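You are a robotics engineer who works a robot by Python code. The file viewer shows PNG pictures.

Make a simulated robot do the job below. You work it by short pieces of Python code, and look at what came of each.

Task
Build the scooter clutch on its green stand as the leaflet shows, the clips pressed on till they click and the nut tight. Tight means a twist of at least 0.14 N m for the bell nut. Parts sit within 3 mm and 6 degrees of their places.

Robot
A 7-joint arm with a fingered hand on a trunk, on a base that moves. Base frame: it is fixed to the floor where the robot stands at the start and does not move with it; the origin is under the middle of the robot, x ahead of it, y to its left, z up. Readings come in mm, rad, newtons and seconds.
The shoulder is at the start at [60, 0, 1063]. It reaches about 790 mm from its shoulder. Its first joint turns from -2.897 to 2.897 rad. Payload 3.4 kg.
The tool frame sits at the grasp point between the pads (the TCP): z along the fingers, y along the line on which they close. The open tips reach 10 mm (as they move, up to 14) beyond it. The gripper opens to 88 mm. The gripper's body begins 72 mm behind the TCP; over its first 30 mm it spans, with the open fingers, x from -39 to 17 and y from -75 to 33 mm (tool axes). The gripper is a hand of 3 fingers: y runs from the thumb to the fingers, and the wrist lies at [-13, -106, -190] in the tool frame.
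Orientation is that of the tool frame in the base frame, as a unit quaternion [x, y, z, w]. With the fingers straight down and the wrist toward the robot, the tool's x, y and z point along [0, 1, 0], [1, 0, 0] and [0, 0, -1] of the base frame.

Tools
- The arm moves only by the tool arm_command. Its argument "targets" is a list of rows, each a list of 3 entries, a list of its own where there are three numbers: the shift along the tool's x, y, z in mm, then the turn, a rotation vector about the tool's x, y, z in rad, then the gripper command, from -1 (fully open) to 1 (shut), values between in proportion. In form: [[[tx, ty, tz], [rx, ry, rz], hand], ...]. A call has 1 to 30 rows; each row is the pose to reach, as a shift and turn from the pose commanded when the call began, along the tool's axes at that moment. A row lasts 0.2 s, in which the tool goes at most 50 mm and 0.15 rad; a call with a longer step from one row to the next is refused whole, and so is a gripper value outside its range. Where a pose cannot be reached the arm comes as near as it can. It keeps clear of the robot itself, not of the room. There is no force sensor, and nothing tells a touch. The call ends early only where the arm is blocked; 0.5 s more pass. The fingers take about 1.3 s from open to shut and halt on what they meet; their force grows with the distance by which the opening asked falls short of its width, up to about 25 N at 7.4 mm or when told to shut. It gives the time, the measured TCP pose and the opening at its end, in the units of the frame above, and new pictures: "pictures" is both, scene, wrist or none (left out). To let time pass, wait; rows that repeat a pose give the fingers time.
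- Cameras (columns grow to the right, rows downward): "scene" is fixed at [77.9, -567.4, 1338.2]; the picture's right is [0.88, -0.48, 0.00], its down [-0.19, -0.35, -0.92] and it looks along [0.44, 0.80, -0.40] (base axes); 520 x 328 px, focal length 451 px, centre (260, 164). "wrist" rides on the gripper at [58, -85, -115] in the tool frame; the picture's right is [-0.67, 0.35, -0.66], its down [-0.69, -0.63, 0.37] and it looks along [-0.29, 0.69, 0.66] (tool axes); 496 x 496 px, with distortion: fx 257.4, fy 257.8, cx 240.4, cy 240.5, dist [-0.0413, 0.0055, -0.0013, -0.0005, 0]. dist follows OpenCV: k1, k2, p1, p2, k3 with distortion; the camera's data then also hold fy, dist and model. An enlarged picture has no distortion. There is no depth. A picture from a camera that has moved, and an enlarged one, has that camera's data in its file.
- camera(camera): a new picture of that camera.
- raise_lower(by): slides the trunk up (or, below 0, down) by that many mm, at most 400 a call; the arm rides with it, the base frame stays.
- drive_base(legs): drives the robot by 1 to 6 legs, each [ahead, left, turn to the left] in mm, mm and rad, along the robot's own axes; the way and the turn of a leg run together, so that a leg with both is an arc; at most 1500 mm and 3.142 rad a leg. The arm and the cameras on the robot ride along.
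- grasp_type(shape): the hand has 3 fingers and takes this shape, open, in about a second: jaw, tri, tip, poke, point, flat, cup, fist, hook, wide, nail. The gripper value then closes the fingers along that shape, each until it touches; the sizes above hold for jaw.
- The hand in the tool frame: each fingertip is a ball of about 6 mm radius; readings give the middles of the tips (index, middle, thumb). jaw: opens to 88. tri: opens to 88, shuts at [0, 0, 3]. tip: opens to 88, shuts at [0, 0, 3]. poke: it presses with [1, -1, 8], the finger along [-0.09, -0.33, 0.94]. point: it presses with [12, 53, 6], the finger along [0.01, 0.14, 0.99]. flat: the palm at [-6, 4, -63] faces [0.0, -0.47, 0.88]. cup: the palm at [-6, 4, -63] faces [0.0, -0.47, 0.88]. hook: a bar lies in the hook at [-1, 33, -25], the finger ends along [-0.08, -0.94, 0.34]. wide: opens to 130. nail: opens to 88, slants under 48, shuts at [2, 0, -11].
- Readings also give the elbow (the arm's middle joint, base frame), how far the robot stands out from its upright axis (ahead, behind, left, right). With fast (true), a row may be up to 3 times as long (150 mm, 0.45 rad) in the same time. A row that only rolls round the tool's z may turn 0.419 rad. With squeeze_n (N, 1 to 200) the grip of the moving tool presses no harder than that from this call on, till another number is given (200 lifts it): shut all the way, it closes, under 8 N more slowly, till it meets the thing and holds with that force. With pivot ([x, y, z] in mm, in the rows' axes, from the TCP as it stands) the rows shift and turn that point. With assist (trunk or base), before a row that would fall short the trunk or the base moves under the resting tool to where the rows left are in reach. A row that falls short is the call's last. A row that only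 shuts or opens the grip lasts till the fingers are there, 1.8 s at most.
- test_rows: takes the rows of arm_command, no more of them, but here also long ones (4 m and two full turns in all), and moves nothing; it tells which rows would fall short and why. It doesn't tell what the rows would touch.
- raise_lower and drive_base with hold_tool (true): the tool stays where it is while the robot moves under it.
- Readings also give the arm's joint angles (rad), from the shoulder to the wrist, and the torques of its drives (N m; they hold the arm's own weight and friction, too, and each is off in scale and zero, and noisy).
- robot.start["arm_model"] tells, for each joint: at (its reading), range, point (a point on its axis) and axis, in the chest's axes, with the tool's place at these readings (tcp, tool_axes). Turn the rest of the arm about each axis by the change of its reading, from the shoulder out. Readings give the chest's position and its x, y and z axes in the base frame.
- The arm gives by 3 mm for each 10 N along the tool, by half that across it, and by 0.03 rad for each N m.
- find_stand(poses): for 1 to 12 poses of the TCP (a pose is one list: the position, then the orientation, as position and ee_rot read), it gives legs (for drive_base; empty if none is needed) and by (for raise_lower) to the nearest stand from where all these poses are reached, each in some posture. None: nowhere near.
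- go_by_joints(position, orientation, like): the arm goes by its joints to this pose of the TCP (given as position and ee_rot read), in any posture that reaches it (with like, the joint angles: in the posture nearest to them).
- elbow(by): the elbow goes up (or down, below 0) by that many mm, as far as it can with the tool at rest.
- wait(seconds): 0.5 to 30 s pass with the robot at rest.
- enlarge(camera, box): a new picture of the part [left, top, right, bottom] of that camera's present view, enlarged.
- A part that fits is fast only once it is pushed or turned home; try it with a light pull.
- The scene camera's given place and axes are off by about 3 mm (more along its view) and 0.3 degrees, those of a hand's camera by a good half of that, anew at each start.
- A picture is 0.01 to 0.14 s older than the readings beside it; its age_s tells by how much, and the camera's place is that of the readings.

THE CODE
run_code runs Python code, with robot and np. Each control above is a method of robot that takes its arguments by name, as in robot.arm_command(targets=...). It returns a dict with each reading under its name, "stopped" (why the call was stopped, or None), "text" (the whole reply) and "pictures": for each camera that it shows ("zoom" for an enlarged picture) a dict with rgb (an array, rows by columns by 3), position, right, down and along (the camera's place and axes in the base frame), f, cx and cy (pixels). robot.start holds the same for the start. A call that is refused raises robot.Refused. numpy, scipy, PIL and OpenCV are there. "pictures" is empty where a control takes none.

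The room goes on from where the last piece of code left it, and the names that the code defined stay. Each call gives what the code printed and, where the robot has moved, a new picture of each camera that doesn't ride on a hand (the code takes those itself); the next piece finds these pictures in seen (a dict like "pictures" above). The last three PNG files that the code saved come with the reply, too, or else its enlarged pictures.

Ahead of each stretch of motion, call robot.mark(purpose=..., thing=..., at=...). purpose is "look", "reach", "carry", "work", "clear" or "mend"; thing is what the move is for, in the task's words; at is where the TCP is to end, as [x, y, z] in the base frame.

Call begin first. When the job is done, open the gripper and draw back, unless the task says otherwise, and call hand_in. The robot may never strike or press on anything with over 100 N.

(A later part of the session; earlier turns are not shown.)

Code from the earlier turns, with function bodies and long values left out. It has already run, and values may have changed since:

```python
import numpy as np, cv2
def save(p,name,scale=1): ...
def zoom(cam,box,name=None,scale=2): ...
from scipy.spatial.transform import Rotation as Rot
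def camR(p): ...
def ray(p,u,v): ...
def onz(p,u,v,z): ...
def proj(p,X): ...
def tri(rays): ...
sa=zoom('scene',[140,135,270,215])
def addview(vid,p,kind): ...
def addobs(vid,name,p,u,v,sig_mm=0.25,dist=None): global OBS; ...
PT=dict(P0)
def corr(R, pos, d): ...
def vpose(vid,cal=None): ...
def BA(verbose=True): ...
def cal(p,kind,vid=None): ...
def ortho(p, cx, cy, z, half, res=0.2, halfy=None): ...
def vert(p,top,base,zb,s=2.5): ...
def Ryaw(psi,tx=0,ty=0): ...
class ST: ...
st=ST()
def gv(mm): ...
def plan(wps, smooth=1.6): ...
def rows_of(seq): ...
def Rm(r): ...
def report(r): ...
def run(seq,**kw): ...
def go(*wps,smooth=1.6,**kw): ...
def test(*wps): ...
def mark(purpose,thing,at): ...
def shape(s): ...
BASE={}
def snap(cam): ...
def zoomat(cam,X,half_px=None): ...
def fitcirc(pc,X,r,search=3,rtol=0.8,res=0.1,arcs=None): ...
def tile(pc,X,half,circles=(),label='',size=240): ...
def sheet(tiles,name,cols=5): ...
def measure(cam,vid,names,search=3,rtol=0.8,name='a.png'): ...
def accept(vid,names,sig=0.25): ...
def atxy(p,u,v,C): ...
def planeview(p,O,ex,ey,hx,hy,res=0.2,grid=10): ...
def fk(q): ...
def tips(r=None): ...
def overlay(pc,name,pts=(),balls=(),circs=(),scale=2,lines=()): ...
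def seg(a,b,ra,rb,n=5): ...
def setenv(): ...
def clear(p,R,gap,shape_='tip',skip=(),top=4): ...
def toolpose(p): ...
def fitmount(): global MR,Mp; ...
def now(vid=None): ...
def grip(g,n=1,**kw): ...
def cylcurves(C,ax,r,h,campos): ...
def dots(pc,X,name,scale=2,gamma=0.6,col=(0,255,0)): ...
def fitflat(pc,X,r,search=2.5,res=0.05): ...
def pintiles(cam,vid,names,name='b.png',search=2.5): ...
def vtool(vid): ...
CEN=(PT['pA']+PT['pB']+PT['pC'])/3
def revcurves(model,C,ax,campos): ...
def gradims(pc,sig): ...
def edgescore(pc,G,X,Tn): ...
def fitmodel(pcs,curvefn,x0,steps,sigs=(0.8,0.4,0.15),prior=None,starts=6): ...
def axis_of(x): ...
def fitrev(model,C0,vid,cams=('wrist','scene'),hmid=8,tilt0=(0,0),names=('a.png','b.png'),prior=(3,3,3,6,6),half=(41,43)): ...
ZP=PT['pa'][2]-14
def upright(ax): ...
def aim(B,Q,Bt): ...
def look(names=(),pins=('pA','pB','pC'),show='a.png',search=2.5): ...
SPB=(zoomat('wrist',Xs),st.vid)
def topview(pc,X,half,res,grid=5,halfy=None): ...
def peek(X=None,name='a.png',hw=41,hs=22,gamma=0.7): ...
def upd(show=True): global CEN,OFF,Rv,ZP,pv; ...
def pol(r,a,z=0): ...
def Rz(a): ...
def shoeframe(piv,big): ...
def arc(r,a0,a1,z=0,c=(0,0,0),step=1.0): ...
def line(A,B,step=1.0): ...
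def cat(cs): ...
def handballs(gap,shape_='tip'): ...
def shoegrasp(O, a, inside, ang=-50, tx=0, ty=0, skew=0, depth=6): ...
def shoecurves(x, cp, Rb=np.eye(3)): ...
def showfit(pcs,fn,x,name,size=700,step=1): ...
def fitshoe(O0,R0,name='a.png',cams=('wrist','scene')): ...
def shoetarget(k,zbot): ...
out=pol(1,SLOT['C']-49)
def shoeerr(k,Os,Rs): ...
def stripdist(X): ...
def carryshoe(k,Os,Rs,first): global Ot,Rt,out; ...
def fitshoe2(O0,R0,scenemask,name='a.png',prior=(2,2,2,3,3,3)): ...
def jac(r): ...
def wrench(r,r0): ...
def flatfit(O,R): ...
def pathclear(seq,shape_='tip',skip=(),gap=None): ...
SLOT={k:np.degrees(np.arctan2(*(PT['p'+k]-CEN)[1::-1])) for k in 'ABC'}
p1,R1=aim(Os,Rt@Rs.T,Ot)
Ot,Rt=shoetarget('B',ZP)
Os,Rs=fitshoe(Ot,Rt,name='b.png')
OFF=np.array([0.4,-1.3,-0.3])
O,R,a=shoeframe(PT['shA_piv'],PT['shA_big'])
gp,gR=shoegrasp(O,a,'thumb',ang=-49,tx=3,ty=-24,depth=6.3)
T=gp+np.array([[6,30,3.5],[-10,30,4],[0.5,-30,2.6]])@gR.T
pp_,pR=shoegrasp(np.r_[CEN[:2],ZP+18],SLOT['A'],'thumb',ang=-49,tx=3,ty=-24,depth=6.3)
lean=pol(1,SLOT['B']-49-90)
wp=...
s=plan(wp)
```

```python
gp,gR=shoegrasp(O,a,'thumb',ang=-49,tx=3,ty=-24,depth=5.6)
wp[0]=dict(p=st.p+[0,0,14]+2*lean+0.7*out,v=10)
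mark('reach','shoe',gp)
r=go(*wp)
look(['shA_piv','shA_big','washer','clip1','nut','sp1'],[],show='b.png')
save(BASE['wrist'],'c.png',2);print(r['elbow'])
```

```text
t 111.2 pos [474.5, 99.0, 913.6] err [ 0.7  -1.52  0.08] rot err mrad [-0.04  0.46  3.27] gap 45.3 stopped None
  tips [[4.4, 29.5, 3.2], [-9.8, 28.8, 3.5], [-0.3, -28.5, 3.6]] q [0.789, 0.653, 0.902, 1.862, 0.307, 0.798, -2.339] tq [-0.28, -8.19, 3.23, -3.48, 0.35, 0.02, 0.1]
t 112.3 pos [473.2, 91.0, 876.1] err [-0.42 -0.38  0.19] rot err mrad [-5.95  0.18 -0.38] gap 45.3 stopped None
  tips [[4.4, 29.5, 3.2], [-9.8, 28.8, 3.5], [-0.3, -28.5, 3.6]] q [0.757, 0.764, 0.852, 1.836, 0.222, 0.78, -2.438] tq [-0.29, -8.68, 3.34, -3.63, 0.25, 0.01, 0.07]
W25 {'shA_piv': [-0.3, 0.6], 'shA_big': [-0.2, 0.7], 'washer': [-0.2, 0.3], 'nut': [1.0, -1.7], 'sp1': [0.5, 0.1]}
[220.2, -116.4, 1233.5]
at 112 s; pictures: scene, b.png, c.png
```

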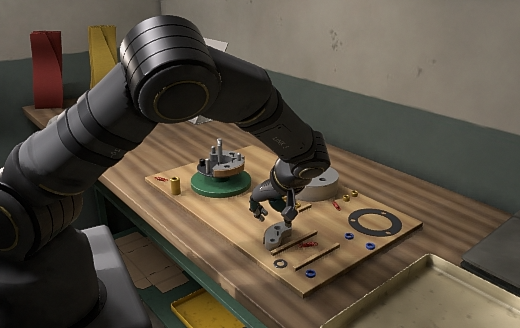

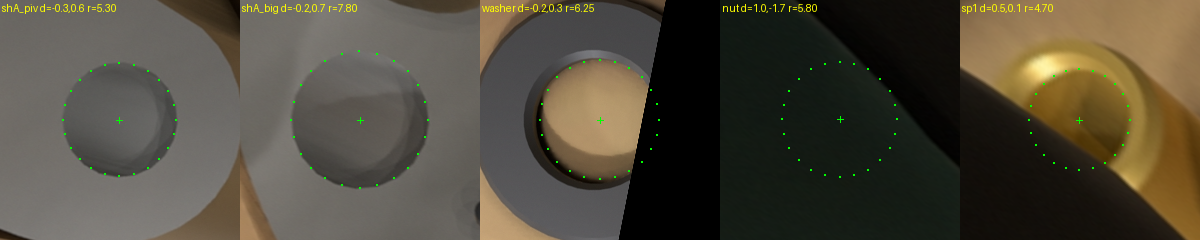

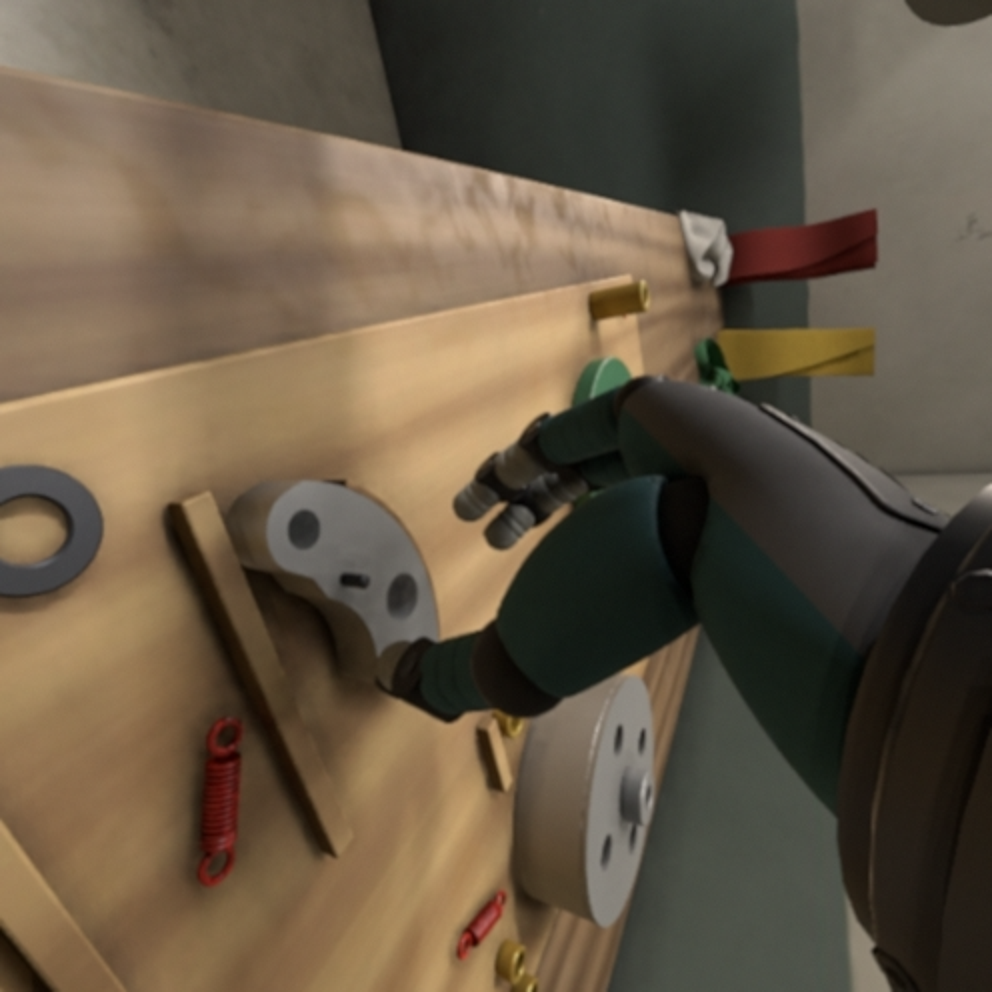

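```python
accept(st.vid,['shA_piv','shA_big'],0.12);accept(st.vid,['washer'],0.25);BA(False);upd()
Xs=(PT['sprC1']+PT['sprC2'])/2;SPC2=(zoomat('wrist',Xs,55),st.vid)
O,R,a=shoeframe(PT['shA_piv'],PT['shA_big']);gp,gR=shoegrasp(O,a,'thumb',ang=-49,tx=3,ty=-24,depth=5.6)
go(dict(p=gp-OFF+[0,0,15],R=gR,v=12),dict(p=gp-OFF,v=8))
r=grip(1,squeeze_n=20);assert 20<r['finger_gap']<32
r=carryshoe('A',O,R,lambda p1,R1:[dict(p=st.p+[-8,20,80],v=28),dict(p=[385,300,960],R=R1),dict(p=p1+35*out+[0,-10,22],v=30)])
look([],['pB','pC','pa','pb'],show='b.png')
save(BASE['wrist'],'c.png',2)
Os,Rs=fitshoe(Ot,Rt);shoeerr('A',Os,Rs)
```

```text
OFF [ 0.7  -0.79 -1.07] rot [-6.93  1.35 -1.17] CEN [477.89 359.46 918.34]
t 113.6 pos [474.6, 89.4, 847.9] err [ 1.33 -1.51  0.49] rot err mrad [-6.44  2.07  0.05] gap 45.3 stopped None
  tips [[4.4, 29.5, 3.2], [-9.8, 28.8, 3.5], [-0.3, -28.5, 3.6]] q [0.737, 0.838, 0.819, 1.833, 0.195, 0.726, -2.464] tq [-0.27, -9.01, 3.51, -3.24, 0.26, 0.08, 0.05]
t 115.1 pos [474.6, 89.5, 847.8] err [ 1.33 -1.41  0.39] rot err mrad [-6.44  2.07  0.05] gap 27.5 stopped None
  tips [[4.7, 20.0, 2.2], [-8.8, 20.1, 3.3], [0.2, -19.3, 1.6]] q [0.735, 0.838, 0.819, 1.831, 0.195, 0.728, -2.464] tq [0.5, -9.17, 3.59, -2.95, 0.22, 0.13, 0.03]
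[(4.7, 'thumb', 'shaft', 16), (6.0, 'thumb', 'shaft', 15), (11.7, 'thumb', 'shaft', 14)]
t 119.6 pos [434.3, 374.0, 939.0] err [-0.11 -0.41 -0.15] rot err mrad [2.09 0.38 2.78] gap 26.2 stopped None
  tips [[4.7, 20.0, 2.2], [-8.8, 20.1, 3.3], [0.2, -19.3, 1.6]] q [-0.089, 1.026, 0.899, 1.124, -0.024, 1.21, -2.231] tq [0.55, -14.07, 5.29, -4.21, 0.82, -0.07, 0.06]
W26 {'pB': [-1.0, -1.2], 'pC': [0.2, 0.1], 'pa': [-0.9, -1.2], 'pb': [-1.3, -0.7]}
shoe shift [-2.53 -1.54  0.54] turn [ 1.14 -1.54 -0.33] score 0.317 tilt [-1.55 -1.14]
pivot bottom - pin top [-2.25 -1.2   4.81]  big hole bottom - short pin [-1.96 -1.16 27.54]
at 120 s; pictures: scene, b.png, c.png, a.png
```

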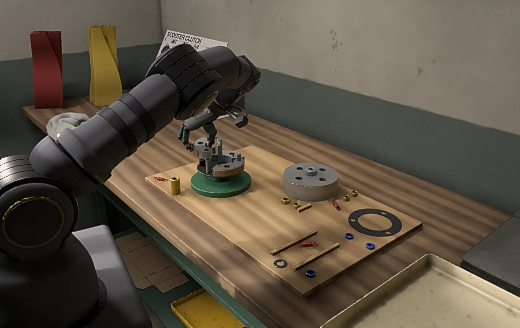

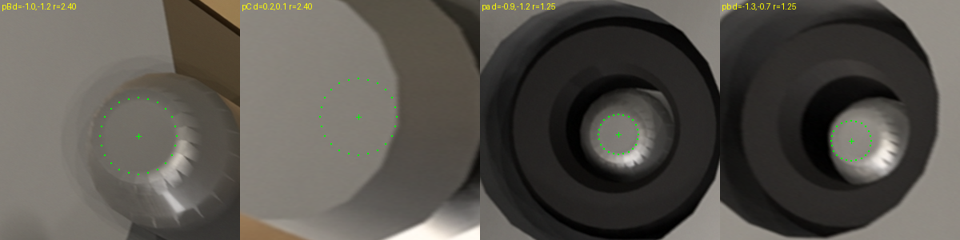

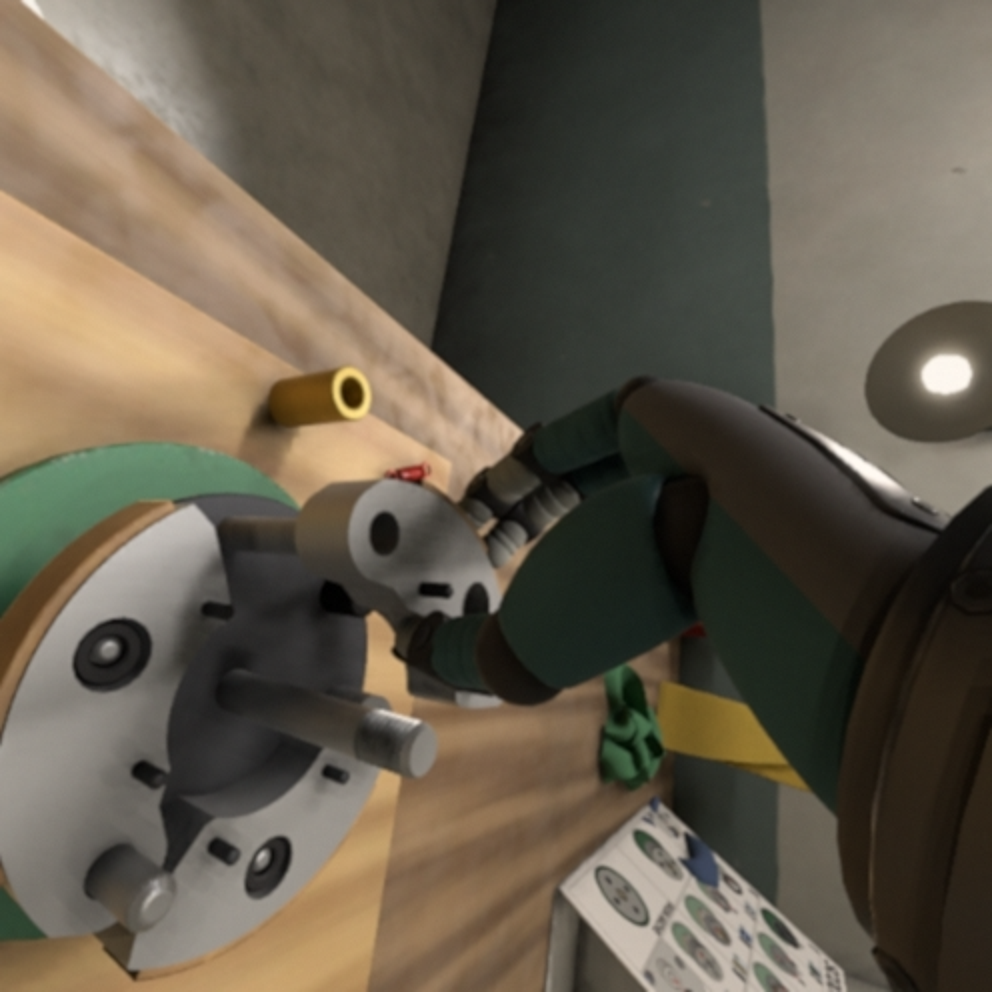

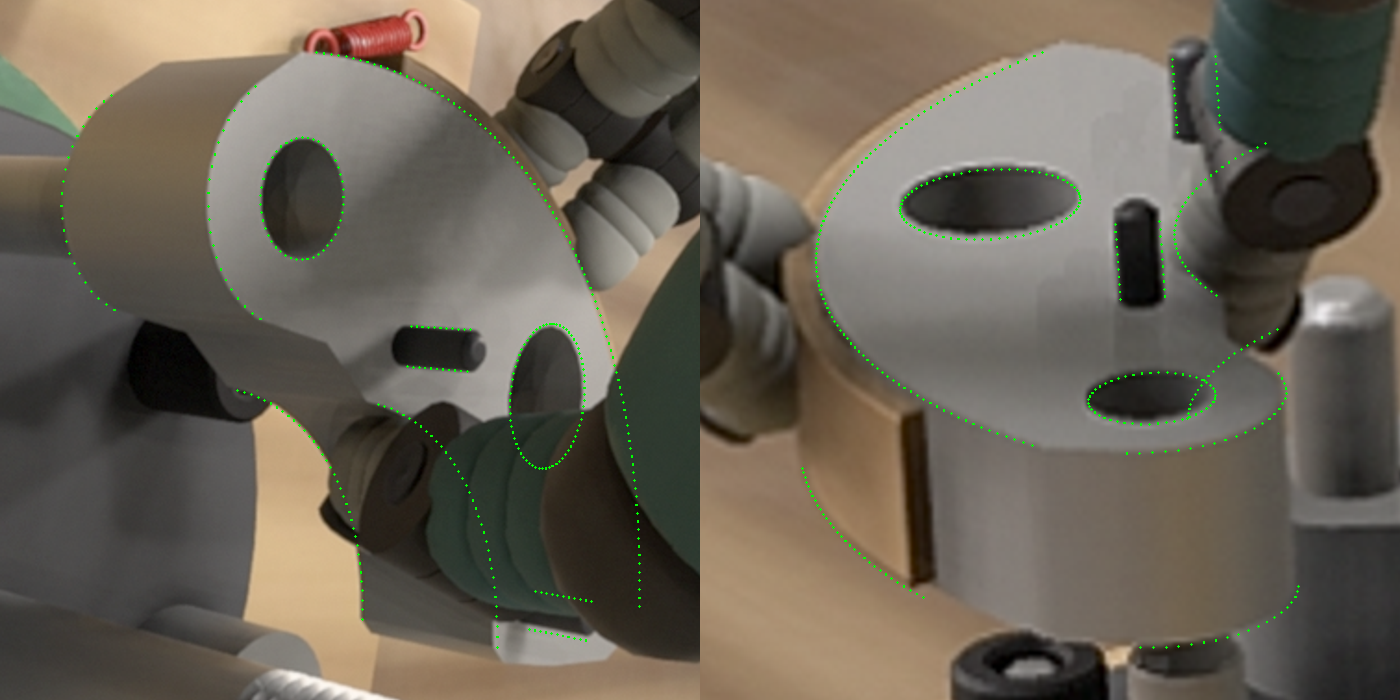

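```python
accept(st.vid,['pB','pa','pb'],0.1)
measure('wrist',st.vid,['sleeve'],search=3,rtol=0.2,name='c.png');accept(st.vid,['sleeve'],0.2);BA(False);upd()
Os,Rs=fitshoe(Os,Rs);shoeerr('A',Os,Rs)
Ot,Rt=shoetarget('A',PT['pA'][2]+2.5);p1,R1=aim(Os,Rt@Rs.T,Ot);print(p1-st.p)
assert np.linalg.norm((p1-st.p)[:2])<4
r=go(dict(p=p1,R=R1,n=1),dict(p=p1-[0,0,10.5],v=4),smooth=1)
look(['sleeve'],['pB','pa','pb'],show='c.png');accept(st.vid,['pB','pa','pb','sleeve'],0.12);BA(False);upd()
Os,Rs=fitshoe(Ot-[0,0,10.5],Rt,name='b.png');shoeerr('A',Os,Rs)
```

```text
OFF [-0.9  -0.83 -0.3 ] rot [ 0.98 -1.02  0.64] CEN [477.87 359.39 917.97]
shoe shift [ 0.77  1.87 -0.98] turn [ 0.33  0.15 -0.23] score 0.329 tilt [-1.4  -1.46]
pivot bottom - pin top [-1.67  0.84  3.98]  big hole bottom - short pin [-1.17  0.87 26.94]
[ 1.72 -0.44 -2.37]
t 121.0 pos [436.1, 372.8, 925.4] err [-0.03 -1.17 -0.88] rot err mrad [-2.38 -0.42  0.26] gap 26.2 stopped None
  tips [[4.7, 20.0, 2.2], [-8.8, 20.1, 3.3], [0.2, -19.3, 1.6]] q [-0.127, 1.073, 0.874, 1.059, -0.038, 1.253, -2.222] tq [0.36, -14.5, 5.03, -4.12, 0.79, -0.01, 0.04]
W27 {'pB': [0.2, 0.1], 'pa': [0.3, 0.0], 'pb': [-0.1, 0.4], 'sleeve': [-0.1, -0.2]}
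OFF [-0.83 -0.93 -0.5 ] rot [-4.3   2.11 -0.82] CEN [477.88 359.41 917.99]
shoe shift [ 0.16 -0.2  -0.18] turn [-0.34  0.29 -0.  ] score 0.333 tilt [0.29 0.34]
pivot bottom - pin top [ 0.05 -0.35 -7.97]  big hole bottom - short pin [ 0.11 -0.25 13.41]
at 121 s; pictures: scene, a.png, c.png, b.png
```

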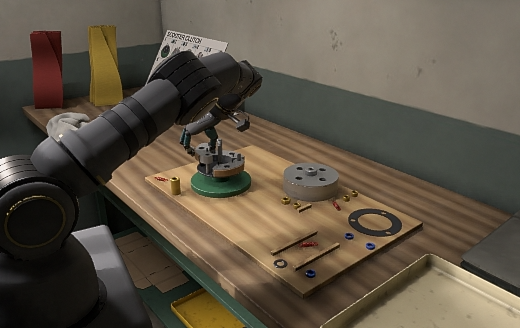

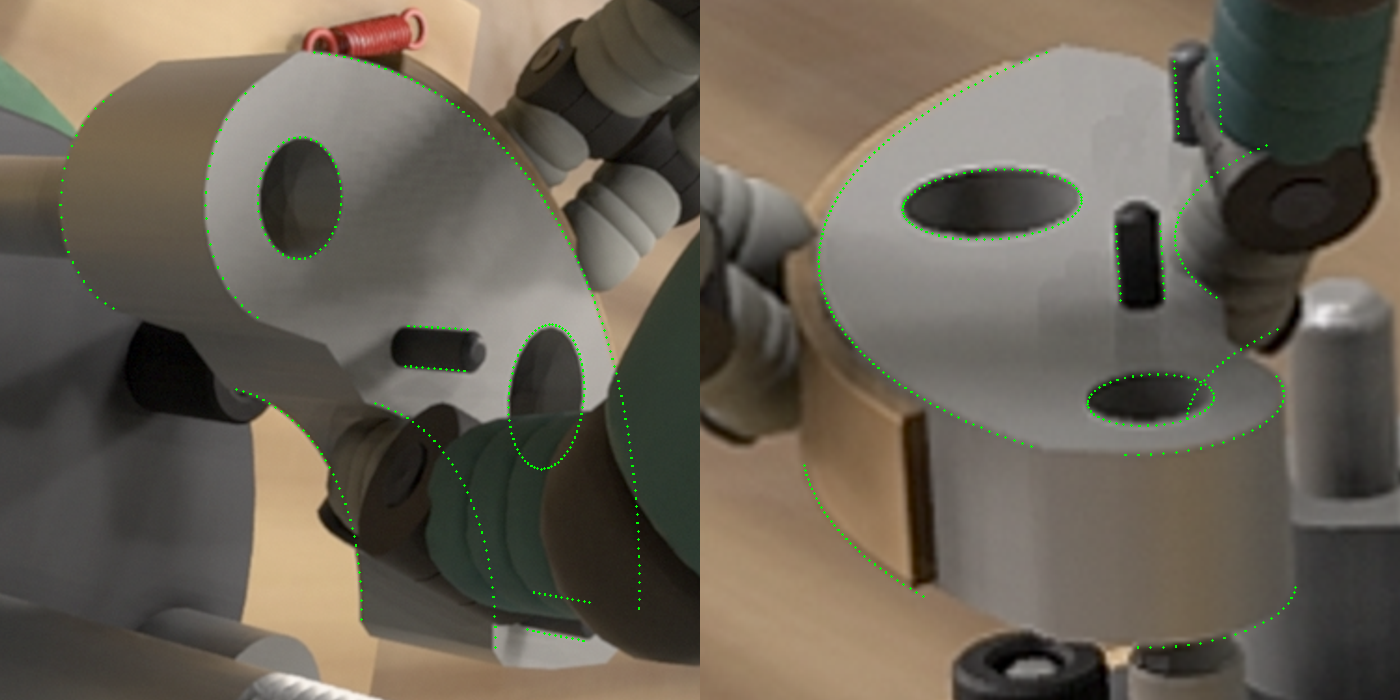

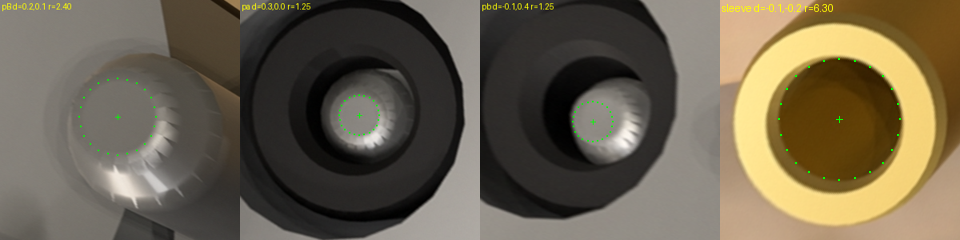

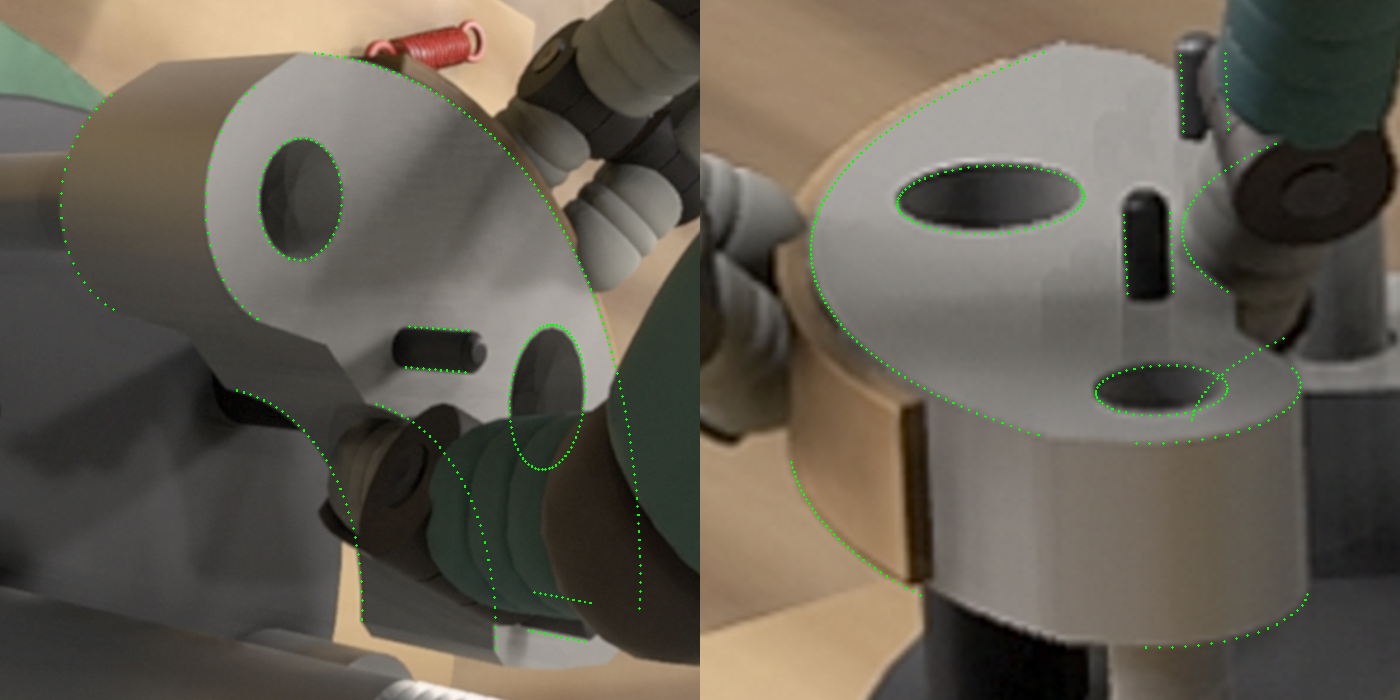

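```python
Ot,Rt=shoetarget('A',ZP+19);p1,R1=aim(Os,Rt@Rs.T,Ot);print(p1-st.p)
r=go(dict(p=p1,R=R1,v=5),dict(p=p1-[0,0,6],v=4),dict(p=p1-[0,0,18.9],v=6),smooth=1)
look(['sleeve'],['pB','pa','pb'],show=None);accept(st.vid,['pB','pa','pb'],0.1);BA(False);upd()
Ot,Rt=shoetarget('A',ZP);Os,Rs=fitshoe(Ot,Rt,name='b.png');shoeerr('A',Os,Rs)
```

```text
[-0.14  0.22 -9.55]
t 123.1 pos [436.6, 374.5, 897.7] err [ 0.61  0.31 -0.13] rot err mrad [-1.31  1.91 -0.18] gap 25.8 stopped None
  tips [[4.7, 20.0, 2.2], [-9.6, 19.7, 3.0], [0.8, -21.1, 1.9]] q [-0.124, 1.119, 0.862, 1.08, -0.051, 1.199, -2.258] tq [-0.28, -13.85, 4.63, -4.2, 0.64, 0.15, 0.06]
W28 {'pa': [0.6, -0.2], 'pb': [0.3, -0.4], 'sleeve': [1.5, -0.7]}
OFF [ 0.2  -1.05 -0.69] rot [-4.82  0.8  -0.73] CEN [477.92 359.42 918.  ]
shoe shift [ 1.11 -0.6  -0.19] turn [ 0.14  0.4  -1.41] score 0.264 tilt [ 0.4  -0.15]
pivot bottom - pin top [  0.05  -0.59 -37.02]  big hole bottom - short pin [  1.23  -0.59 -15.26]
at 123 s; pictures: scene, b.png
```

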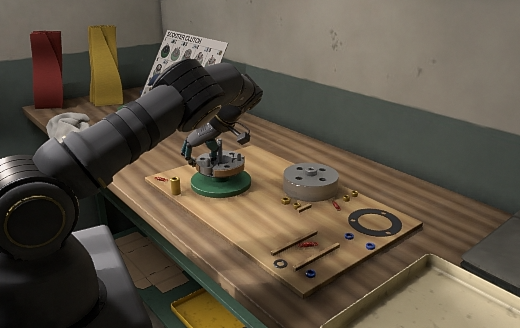

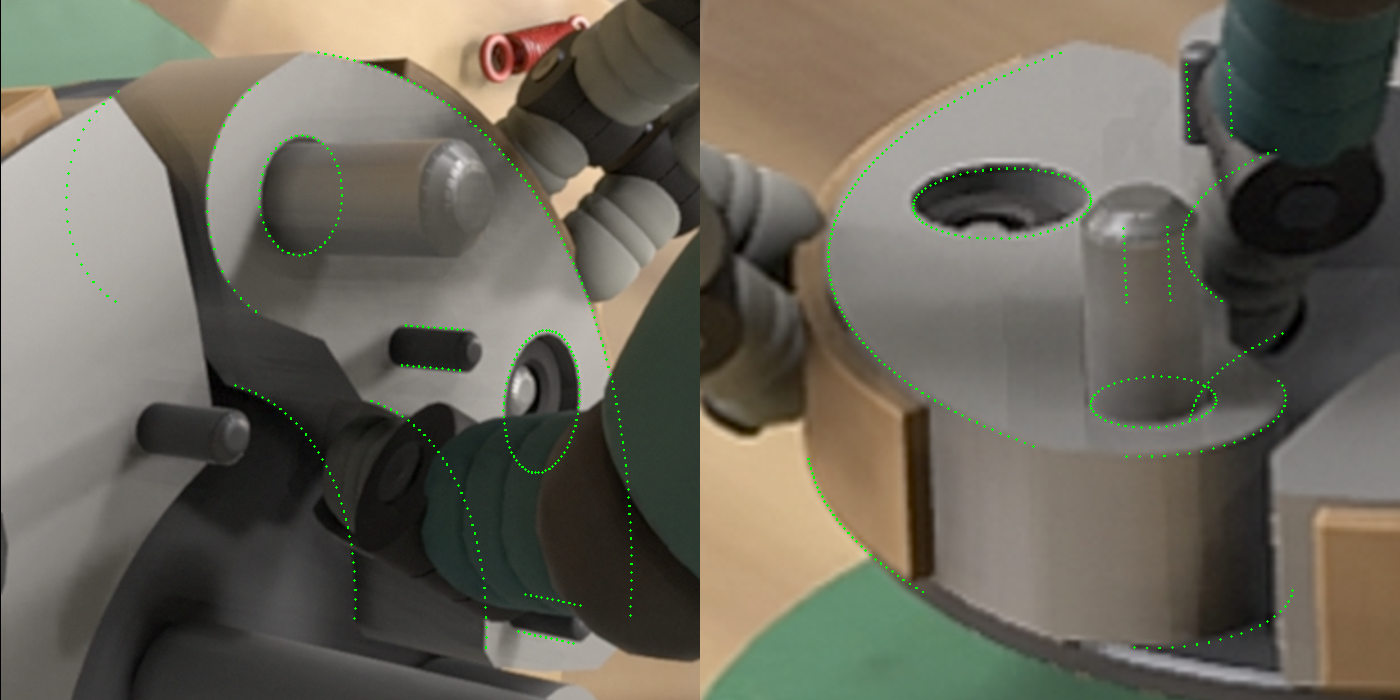

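```python
run([(st.p+[-0.9,0.4,0],st.R,1)])
mark('clear','shoe',st.p+[-10,-10,60])
grip(gv(39))
def redpic(pc):
    q=dict(pc);a=pc['rgb'].astype(float);red=(a[...,0]-1.0*a[...,1])/(a[...,0]+a[...,1]+20);m=np.clip((red-0.2)/0.2,0,1)
    q['rgb']=np.repeat((40+m*100)[...,None],3,2).astype(np.uint8);return q
EYE=15.65
def springR(x): return Rz(x[3])@Rot.from_euler('yx',np.radians([0,0])).as_matrix()@Rot.from_rotvec([0,np.radians(x[4]),0]).as_matrix()@Rot.from_rotvec([np.radians(x[5]),0,0]).as_matrix()
def springcurves(x,cp):
    R=springR(x);c=R.T@(cp-x[:3]);cs=[]
    for s in(1,-1):
        X,T=arc(3.93,0,360,c=(s*EYE,0,0),step=.45);n=np.cross(T,c-X);n/=np.linalg.norm(n,axis=1)[:,None];k=np.abs(X[:,0])>12.4
        cs+=[((X+0.92*n)[k],T[k]),((X-0.92*n)[k],T[k])]
    n=np.cross([1,0,0],c);n/=np.linalg.norm(n)
    cs+=[line(s*4.45*n+[-9,0,0],s*4.45*n+[9,0,0],.4) for s in(1,-1)]
    X,T=cat(cs);return x[:3]+X@R.T,T@R.T
def fitspring(x0,pcs=None,name='a.png',prior=(4,4,3,10,10,15),cams=('wrist','scene'),steps=(1.2,1.2,1,3,3,5)):
    pcs=pcs or [cal(zoomat(c,x0[:3],55 if c=='wrist' else 43),c,st.vid if c=='wrist' else None) for c in cams]
    x,s=fitmodel([redpic(p) for p in pcs],springcurves,x0,steps,sigs=(1.2,0.5,0.2),prior=np.array(prior))
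    showfit(pcs,springcurves,x,name,size=520,step=2);print('spring',x,'score %.3f'%s);return x
ZB=PT['shA_piv'][2]-18;print(ZB,ZP)
def sp0(a,b): d=a-b;return np.r_[((a+b)/2)[:2],ZB+4.5,np.degrees(np.arctan2(d[1],d[0])),0,0]
SPR={}
SPR['B']=fitspring(sp0(PT['sprB1'],PT['sprB2']),[cal(SPB[0],'wrist',SPB[1]),cal(zoomat('scene',PT['sprB1']),'scene')],'a.png')
SPR['C']=fitspring(sp0(PT['sprC2'],PT['sprC1']),[cal(SPC2[0],'wrist',SPC2[1]),cal(zoomat('scene',PT['sprC1']),'scene')],'b.png')
s_=cal(sa,'scene');SPR['A']=fitspring(sp0(onz(s_,158/2.5,440/2.5,ZB+4.5),onz(s_,263/2.5,462/2.5,ZB+4.5)),[s_],'c.png',prior=(4,4,.2,10,1,3))
```

```text
t 123.7 pos [435.2, 372.5, 897.3] err [ 0.11 -2.09 -0.53] rot err mrad [-1.31  1.91 -0.18] gap 25.8 stopped None
  tips [[4.7, 20.0, 2.2], [-9.6, 19.7, 3.0], [-0.5, -21.4, 2.3]] q [-0.12, 1.115, 0.862, 1.091, -0.049, 1.194, -2.257] tq [0.52, -14.61, 5.42, -3.76, 0.85, 0.14, 0.09]
t 124.9 pos [435.3, 372.3, 897.5] err [ 0.21 -2.29 -0.33] rot err mrad [-1.31  1.91 -0.18] gap 38.4 stopped None
  tips [[4.8, 24.6, 2.9], [-8.8, 26.1, 3.2], [0.7, -27.1, 2.5]] q [-0.12, 1.115, 0.862, 1.089, -0.051, 1.194, -2.258] tq [0.1, -12.66, 4.05, -3.38, 0.4, 0.06, 0.06]
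831.3109682756228 881.2611434993443
spring [658.96 129.52 836.13  75.21  -0.49  -1.72] score 0.417
spring [515.4   32.03 836.11 -16.9    0.26   0.03] score 0.454
spring [352.56 451.64 835.79 128.18  -0.31  -1.93] score 0.389
at 125 s; pictures: scene, a.png, b.png, c.png
```

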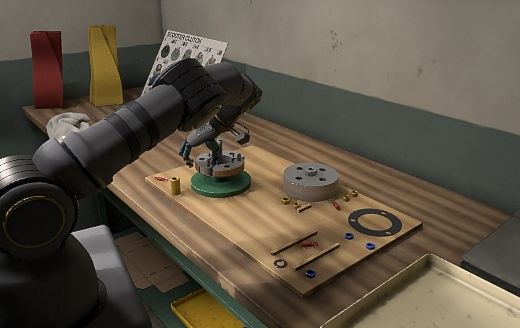

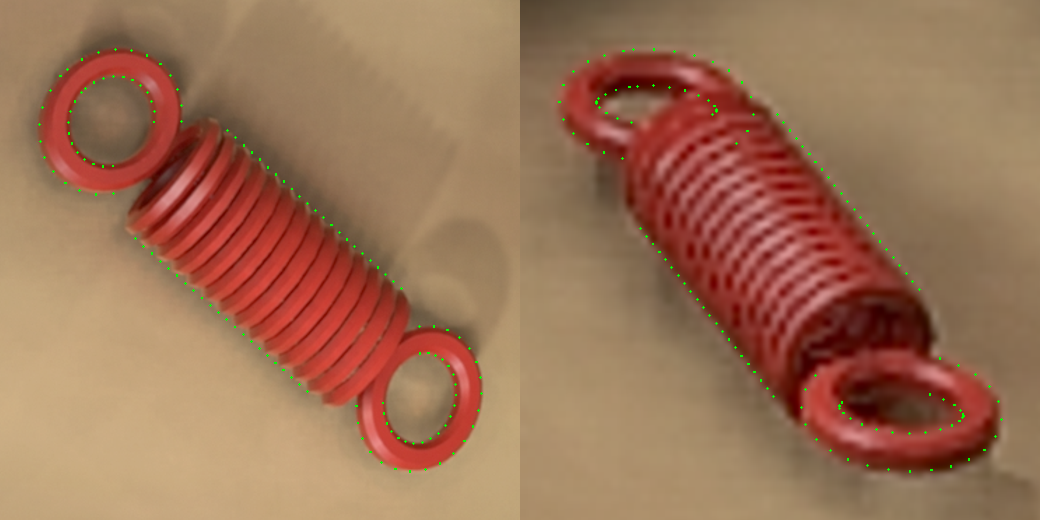

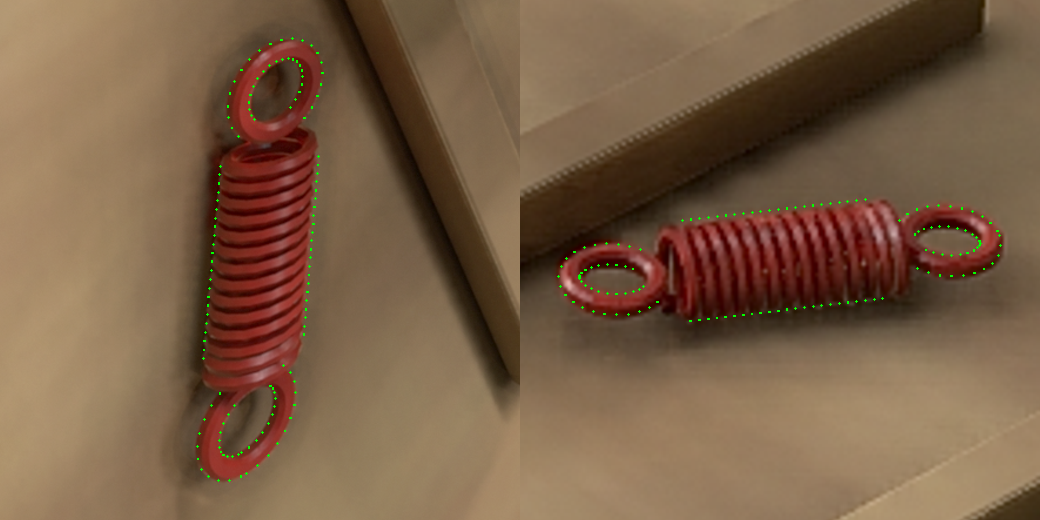

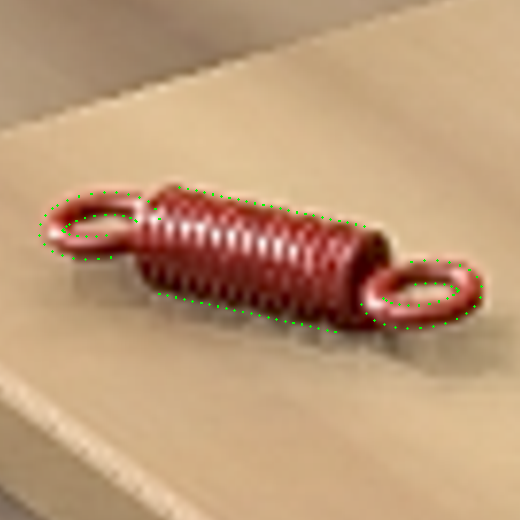

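```python
ZB=831.5
def springgrasp(x,flip=False,z=None):
    a=x[3]+(180 if flip else 0);R=Ryaw(a+2.3,-0.9)
    return np.r_[x[:2],z or ZB+5.7]-R@np.array([-1,1.5,3.0]),R
gp,gR=springgrasp(SPR['A']);print(gp,clear(gp,gR,50,'jaw'))
lean=pol(1,SLOT['A']-49+90)
wp=[dict(p=st.p+[0,0,14]+2*lean+0.5*out,v=10),dict(p=st.p+[0,0,42]+10*lean+10*out,v=22),dict(p=[375,430,935],g=gv(50),R=Ryaw(135,0,-6),v=30),dict(p=gp-OFF+[0,0,22],R=gR,v=28)]
s=plan(wp);print(pathclear(s,'jaw',skip=('pc',)));test(*wp,dict(p=gp))
mark('reach','spring',gp)
r=run(s)
look(['sleeve'],['pA','pC','pc'],show='b.png');save(BASE['wrist'],'c.png',2)
x=fitspring(SPR['A'],prior=(4,4,.3,10,2,4))
```

```text
[352.8  449.82 840.18] [(29.7, 'flange', 'shaft'), (33.5, 'thumb', 'sleeve'), (35.1, 'flange', 'pc'), (36.0, 'thumb', 'green')]
[(1.2, 'thumb', 'shaft', 0), (3.0, 'thumb', 'shaft', 1), (9.3, 'thumb', 'shaft', 2)]
every row is in reach
fingertips at the last pose, as now bent (base frame): [[333.0, 464.0, 837.0], [343.0, 474.0, 837.0], [370.0, 428.0, 836.0]]
t 127.5 pos [351.6, 449.2, 862.5] err [-1.   -1.67 -0.37] rot err mrad [-2.76 -0.43  2.14] gap 49.5 stopped None
  tips [[6.5, 29.6, 2.5], [-8.9, 31.7, 3.2], [0.0, -30.7, 3.0]] q [-0.422, 1.138, 0.712, 1.058, 0.03, 1.026, -1.536] tq [0.51, -12.85, 3.79, -3.58, 0.47, -0.07, 0.02]
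W29 {'sleeve': [0.2, 0.8]}
spring [352.79 452.67 835.32 127.78  -0.71  -1.61] score 0.420
at 128 s; pictures: scene, b.png, c.png, a.png
```

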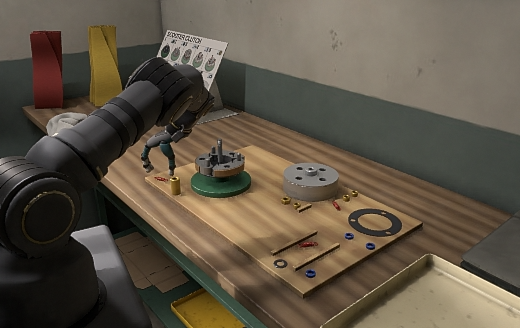

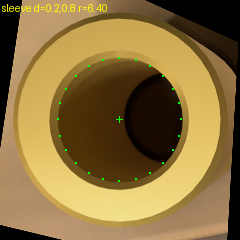

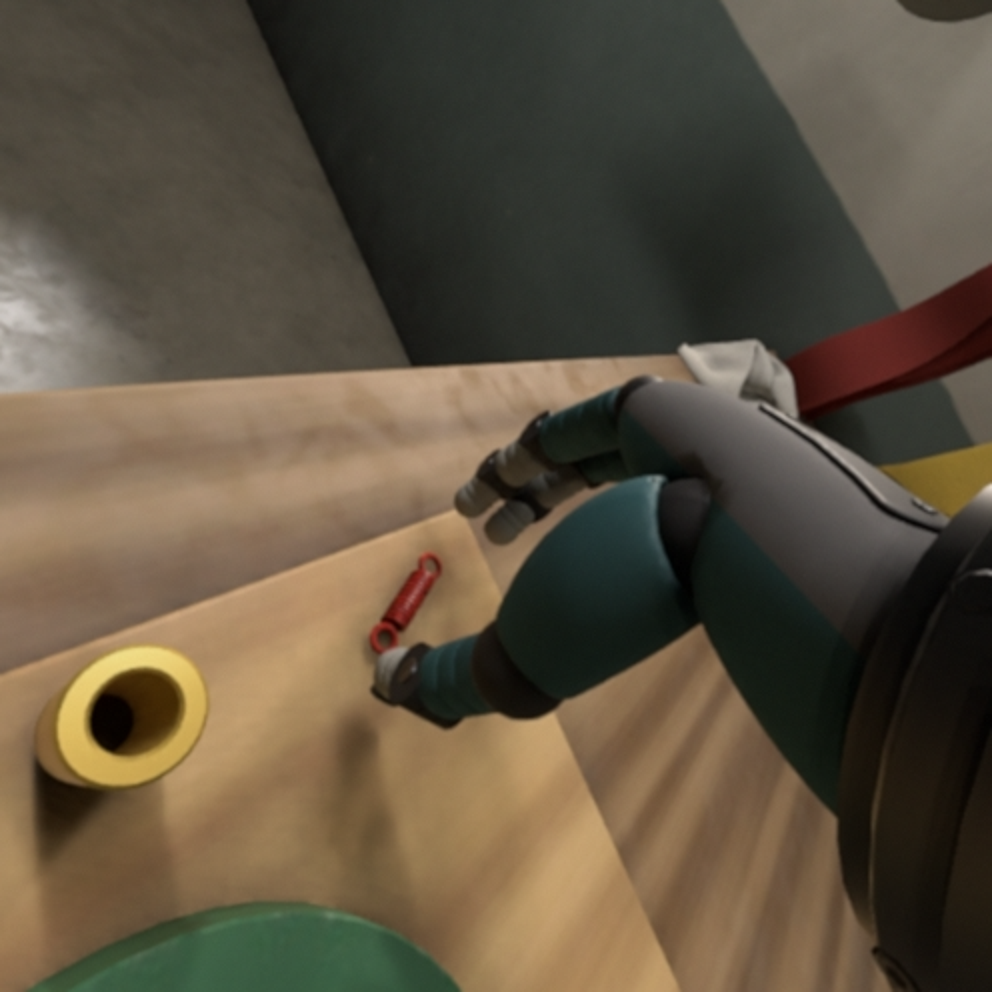

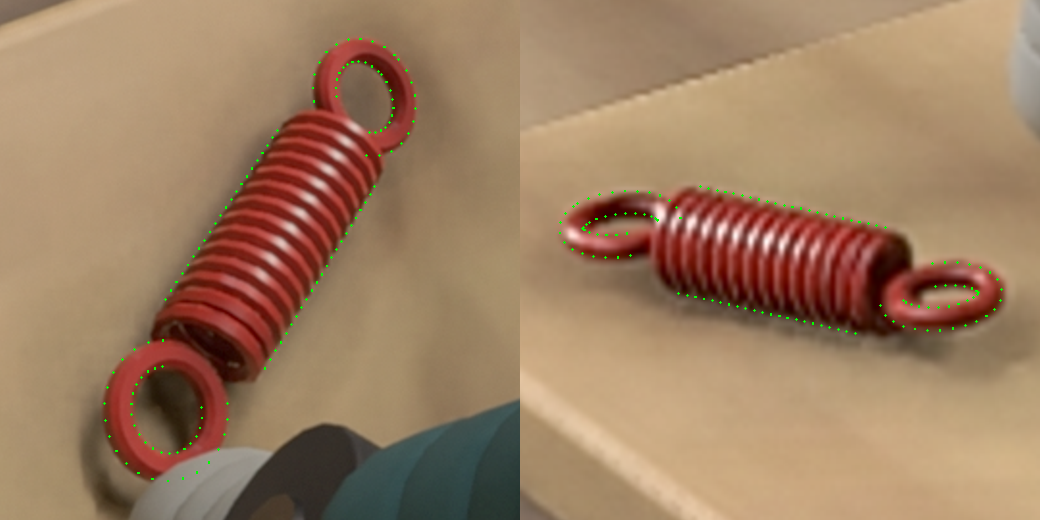

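```python
accept(st.vid,['sleeve'],0.12);BA(False);upd()
x=fitspring(x,prior=(4,4,.3,10,2,4));SPR['A']=x
gp,gR=springgrasp(x,z=x[2]+1.3)
go(dict(p=gp-OFF+[0,0,8],R=gR,v=10),dict(p=gp-OFF,v=5))
peek(x[:3],'b.png',60,25)
im=overlay(cal(zoomat('scene',x[:3],30),'scene'),'c.png',balls=[(t,6) for t in gp+np.array([[5.4,31,3.2],[-9.3,31,3.5],[0,-31,2.5]])@gR.T],scale=2.5)
```

```text
OFF [-0.79 -1.16 -0.05] rot [-4.62  1.74  2.7 ] CEN [477.94 359.46 917.98]
spring [352.63 451.91 835.4  127.71  -0.73  -2.8 ] score 0.428
t 128.7 pos [353.3, 449.8, 842.2] err [-0.35 -1.44  2.47] rot err mrad [-2.81 -0.36 -0.47] gap 49.5 stopped None
  tips [[6.5, 29.6, 2.5], [-8.9, 31.7, 3.2], [0.5, -31.5, 2.8]] q [-0.431, 1.182, 0.702, 1.044, 0.024, 0.995, -1.55] tq [-0.42, -11.72, 2.58, -2.75, 0.07, -0.02, 0.09]
at 129 s; pictures: scene, a.png, b.png, c.png
```

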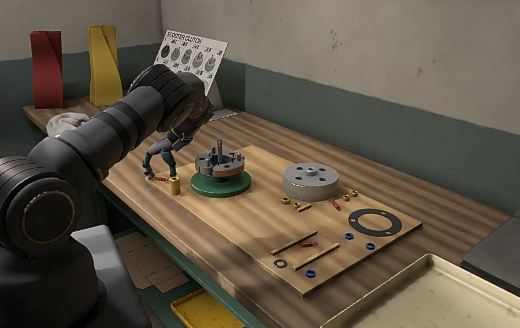

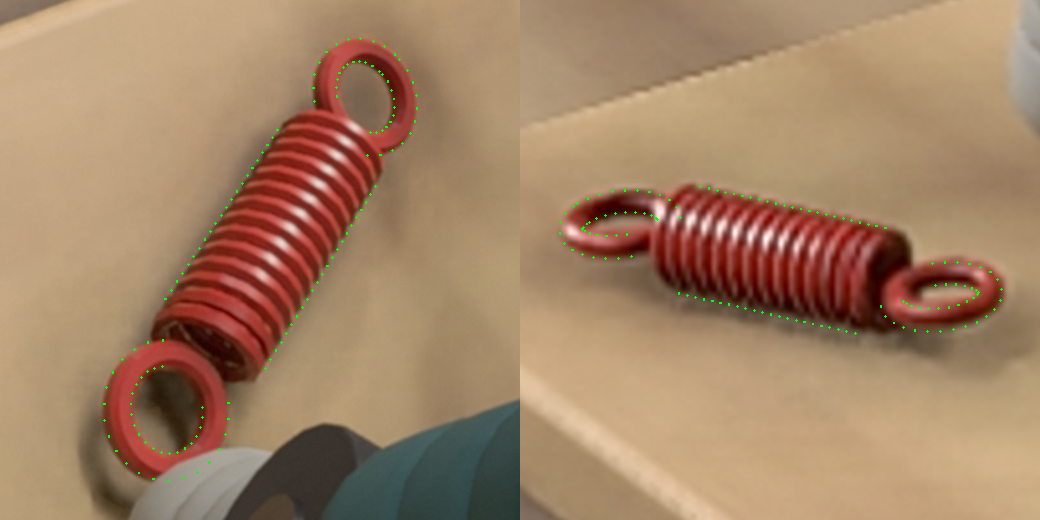

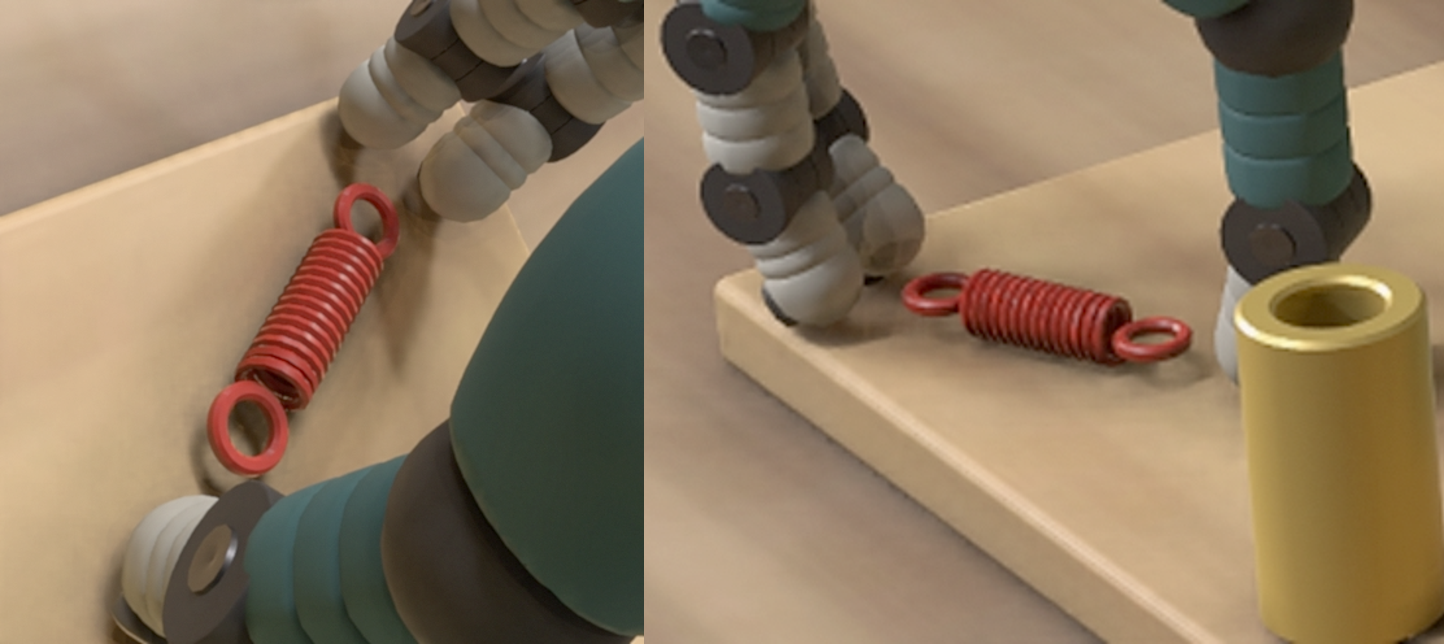

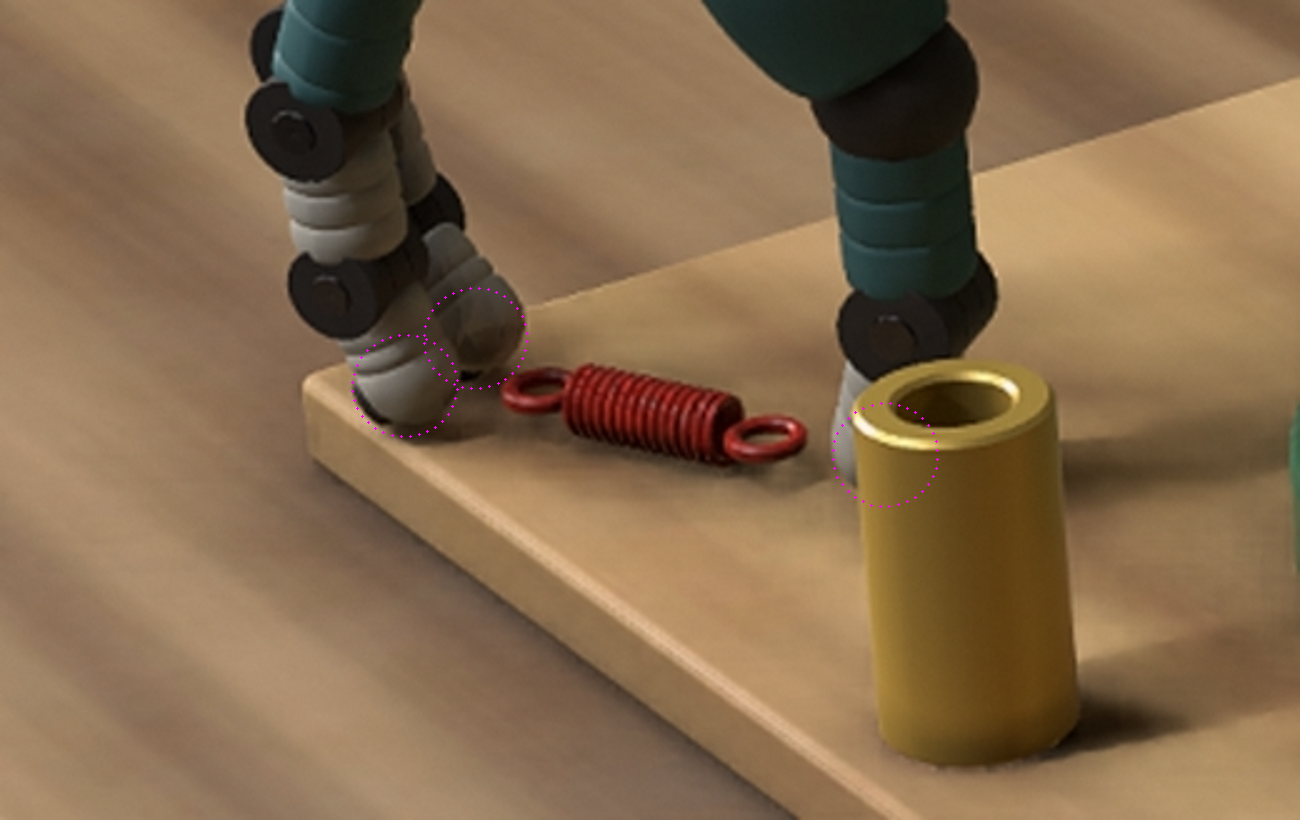

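```python
run([(st.p+[0,0,1.3],st.R,st.g)])
r=grip(1,squeeze_n=5)
peek(x[:3],'b.png',60,25)
```

```text
t 129.1 pos [353.2, 449.9, 842.0] err [-0.45 -1.34  0.97] rot err mrad [-4.67 -1.05  2.1 ] gap 49.5 stopped None
  tips [[6.5, 29.6, 2.5], [-8.9, 31.7, 3.2], [0.5, -31.5, 2.8]] q [-0.433, 1.18, 0.7, 1.042, 0.023, 0.997, -1.548] tq [0.58, -12.55, 2.78, -3.23, 0.09, 0.05, 0.04]
t 130.5 pos [353.4, 449.6, 842.5] err [-0.25 -1.64  1.47] rot err mrad [-2.79 -0.37  2.1 ] gap 29.0 stopped None
  tips [[5.6, 15.2, 4.1], [-8.5, 19.4, 2.9], [0.0, -27.7, 3.0]] q [-0.431, 1.18, 0.702, 1.044, 0.023, 0.997, -1.55] tq [-0.05, -11.64, 3.19, -2.99, 0.22, 0.02, 0.0]
at 131 s; pictures: scene, b.png
```

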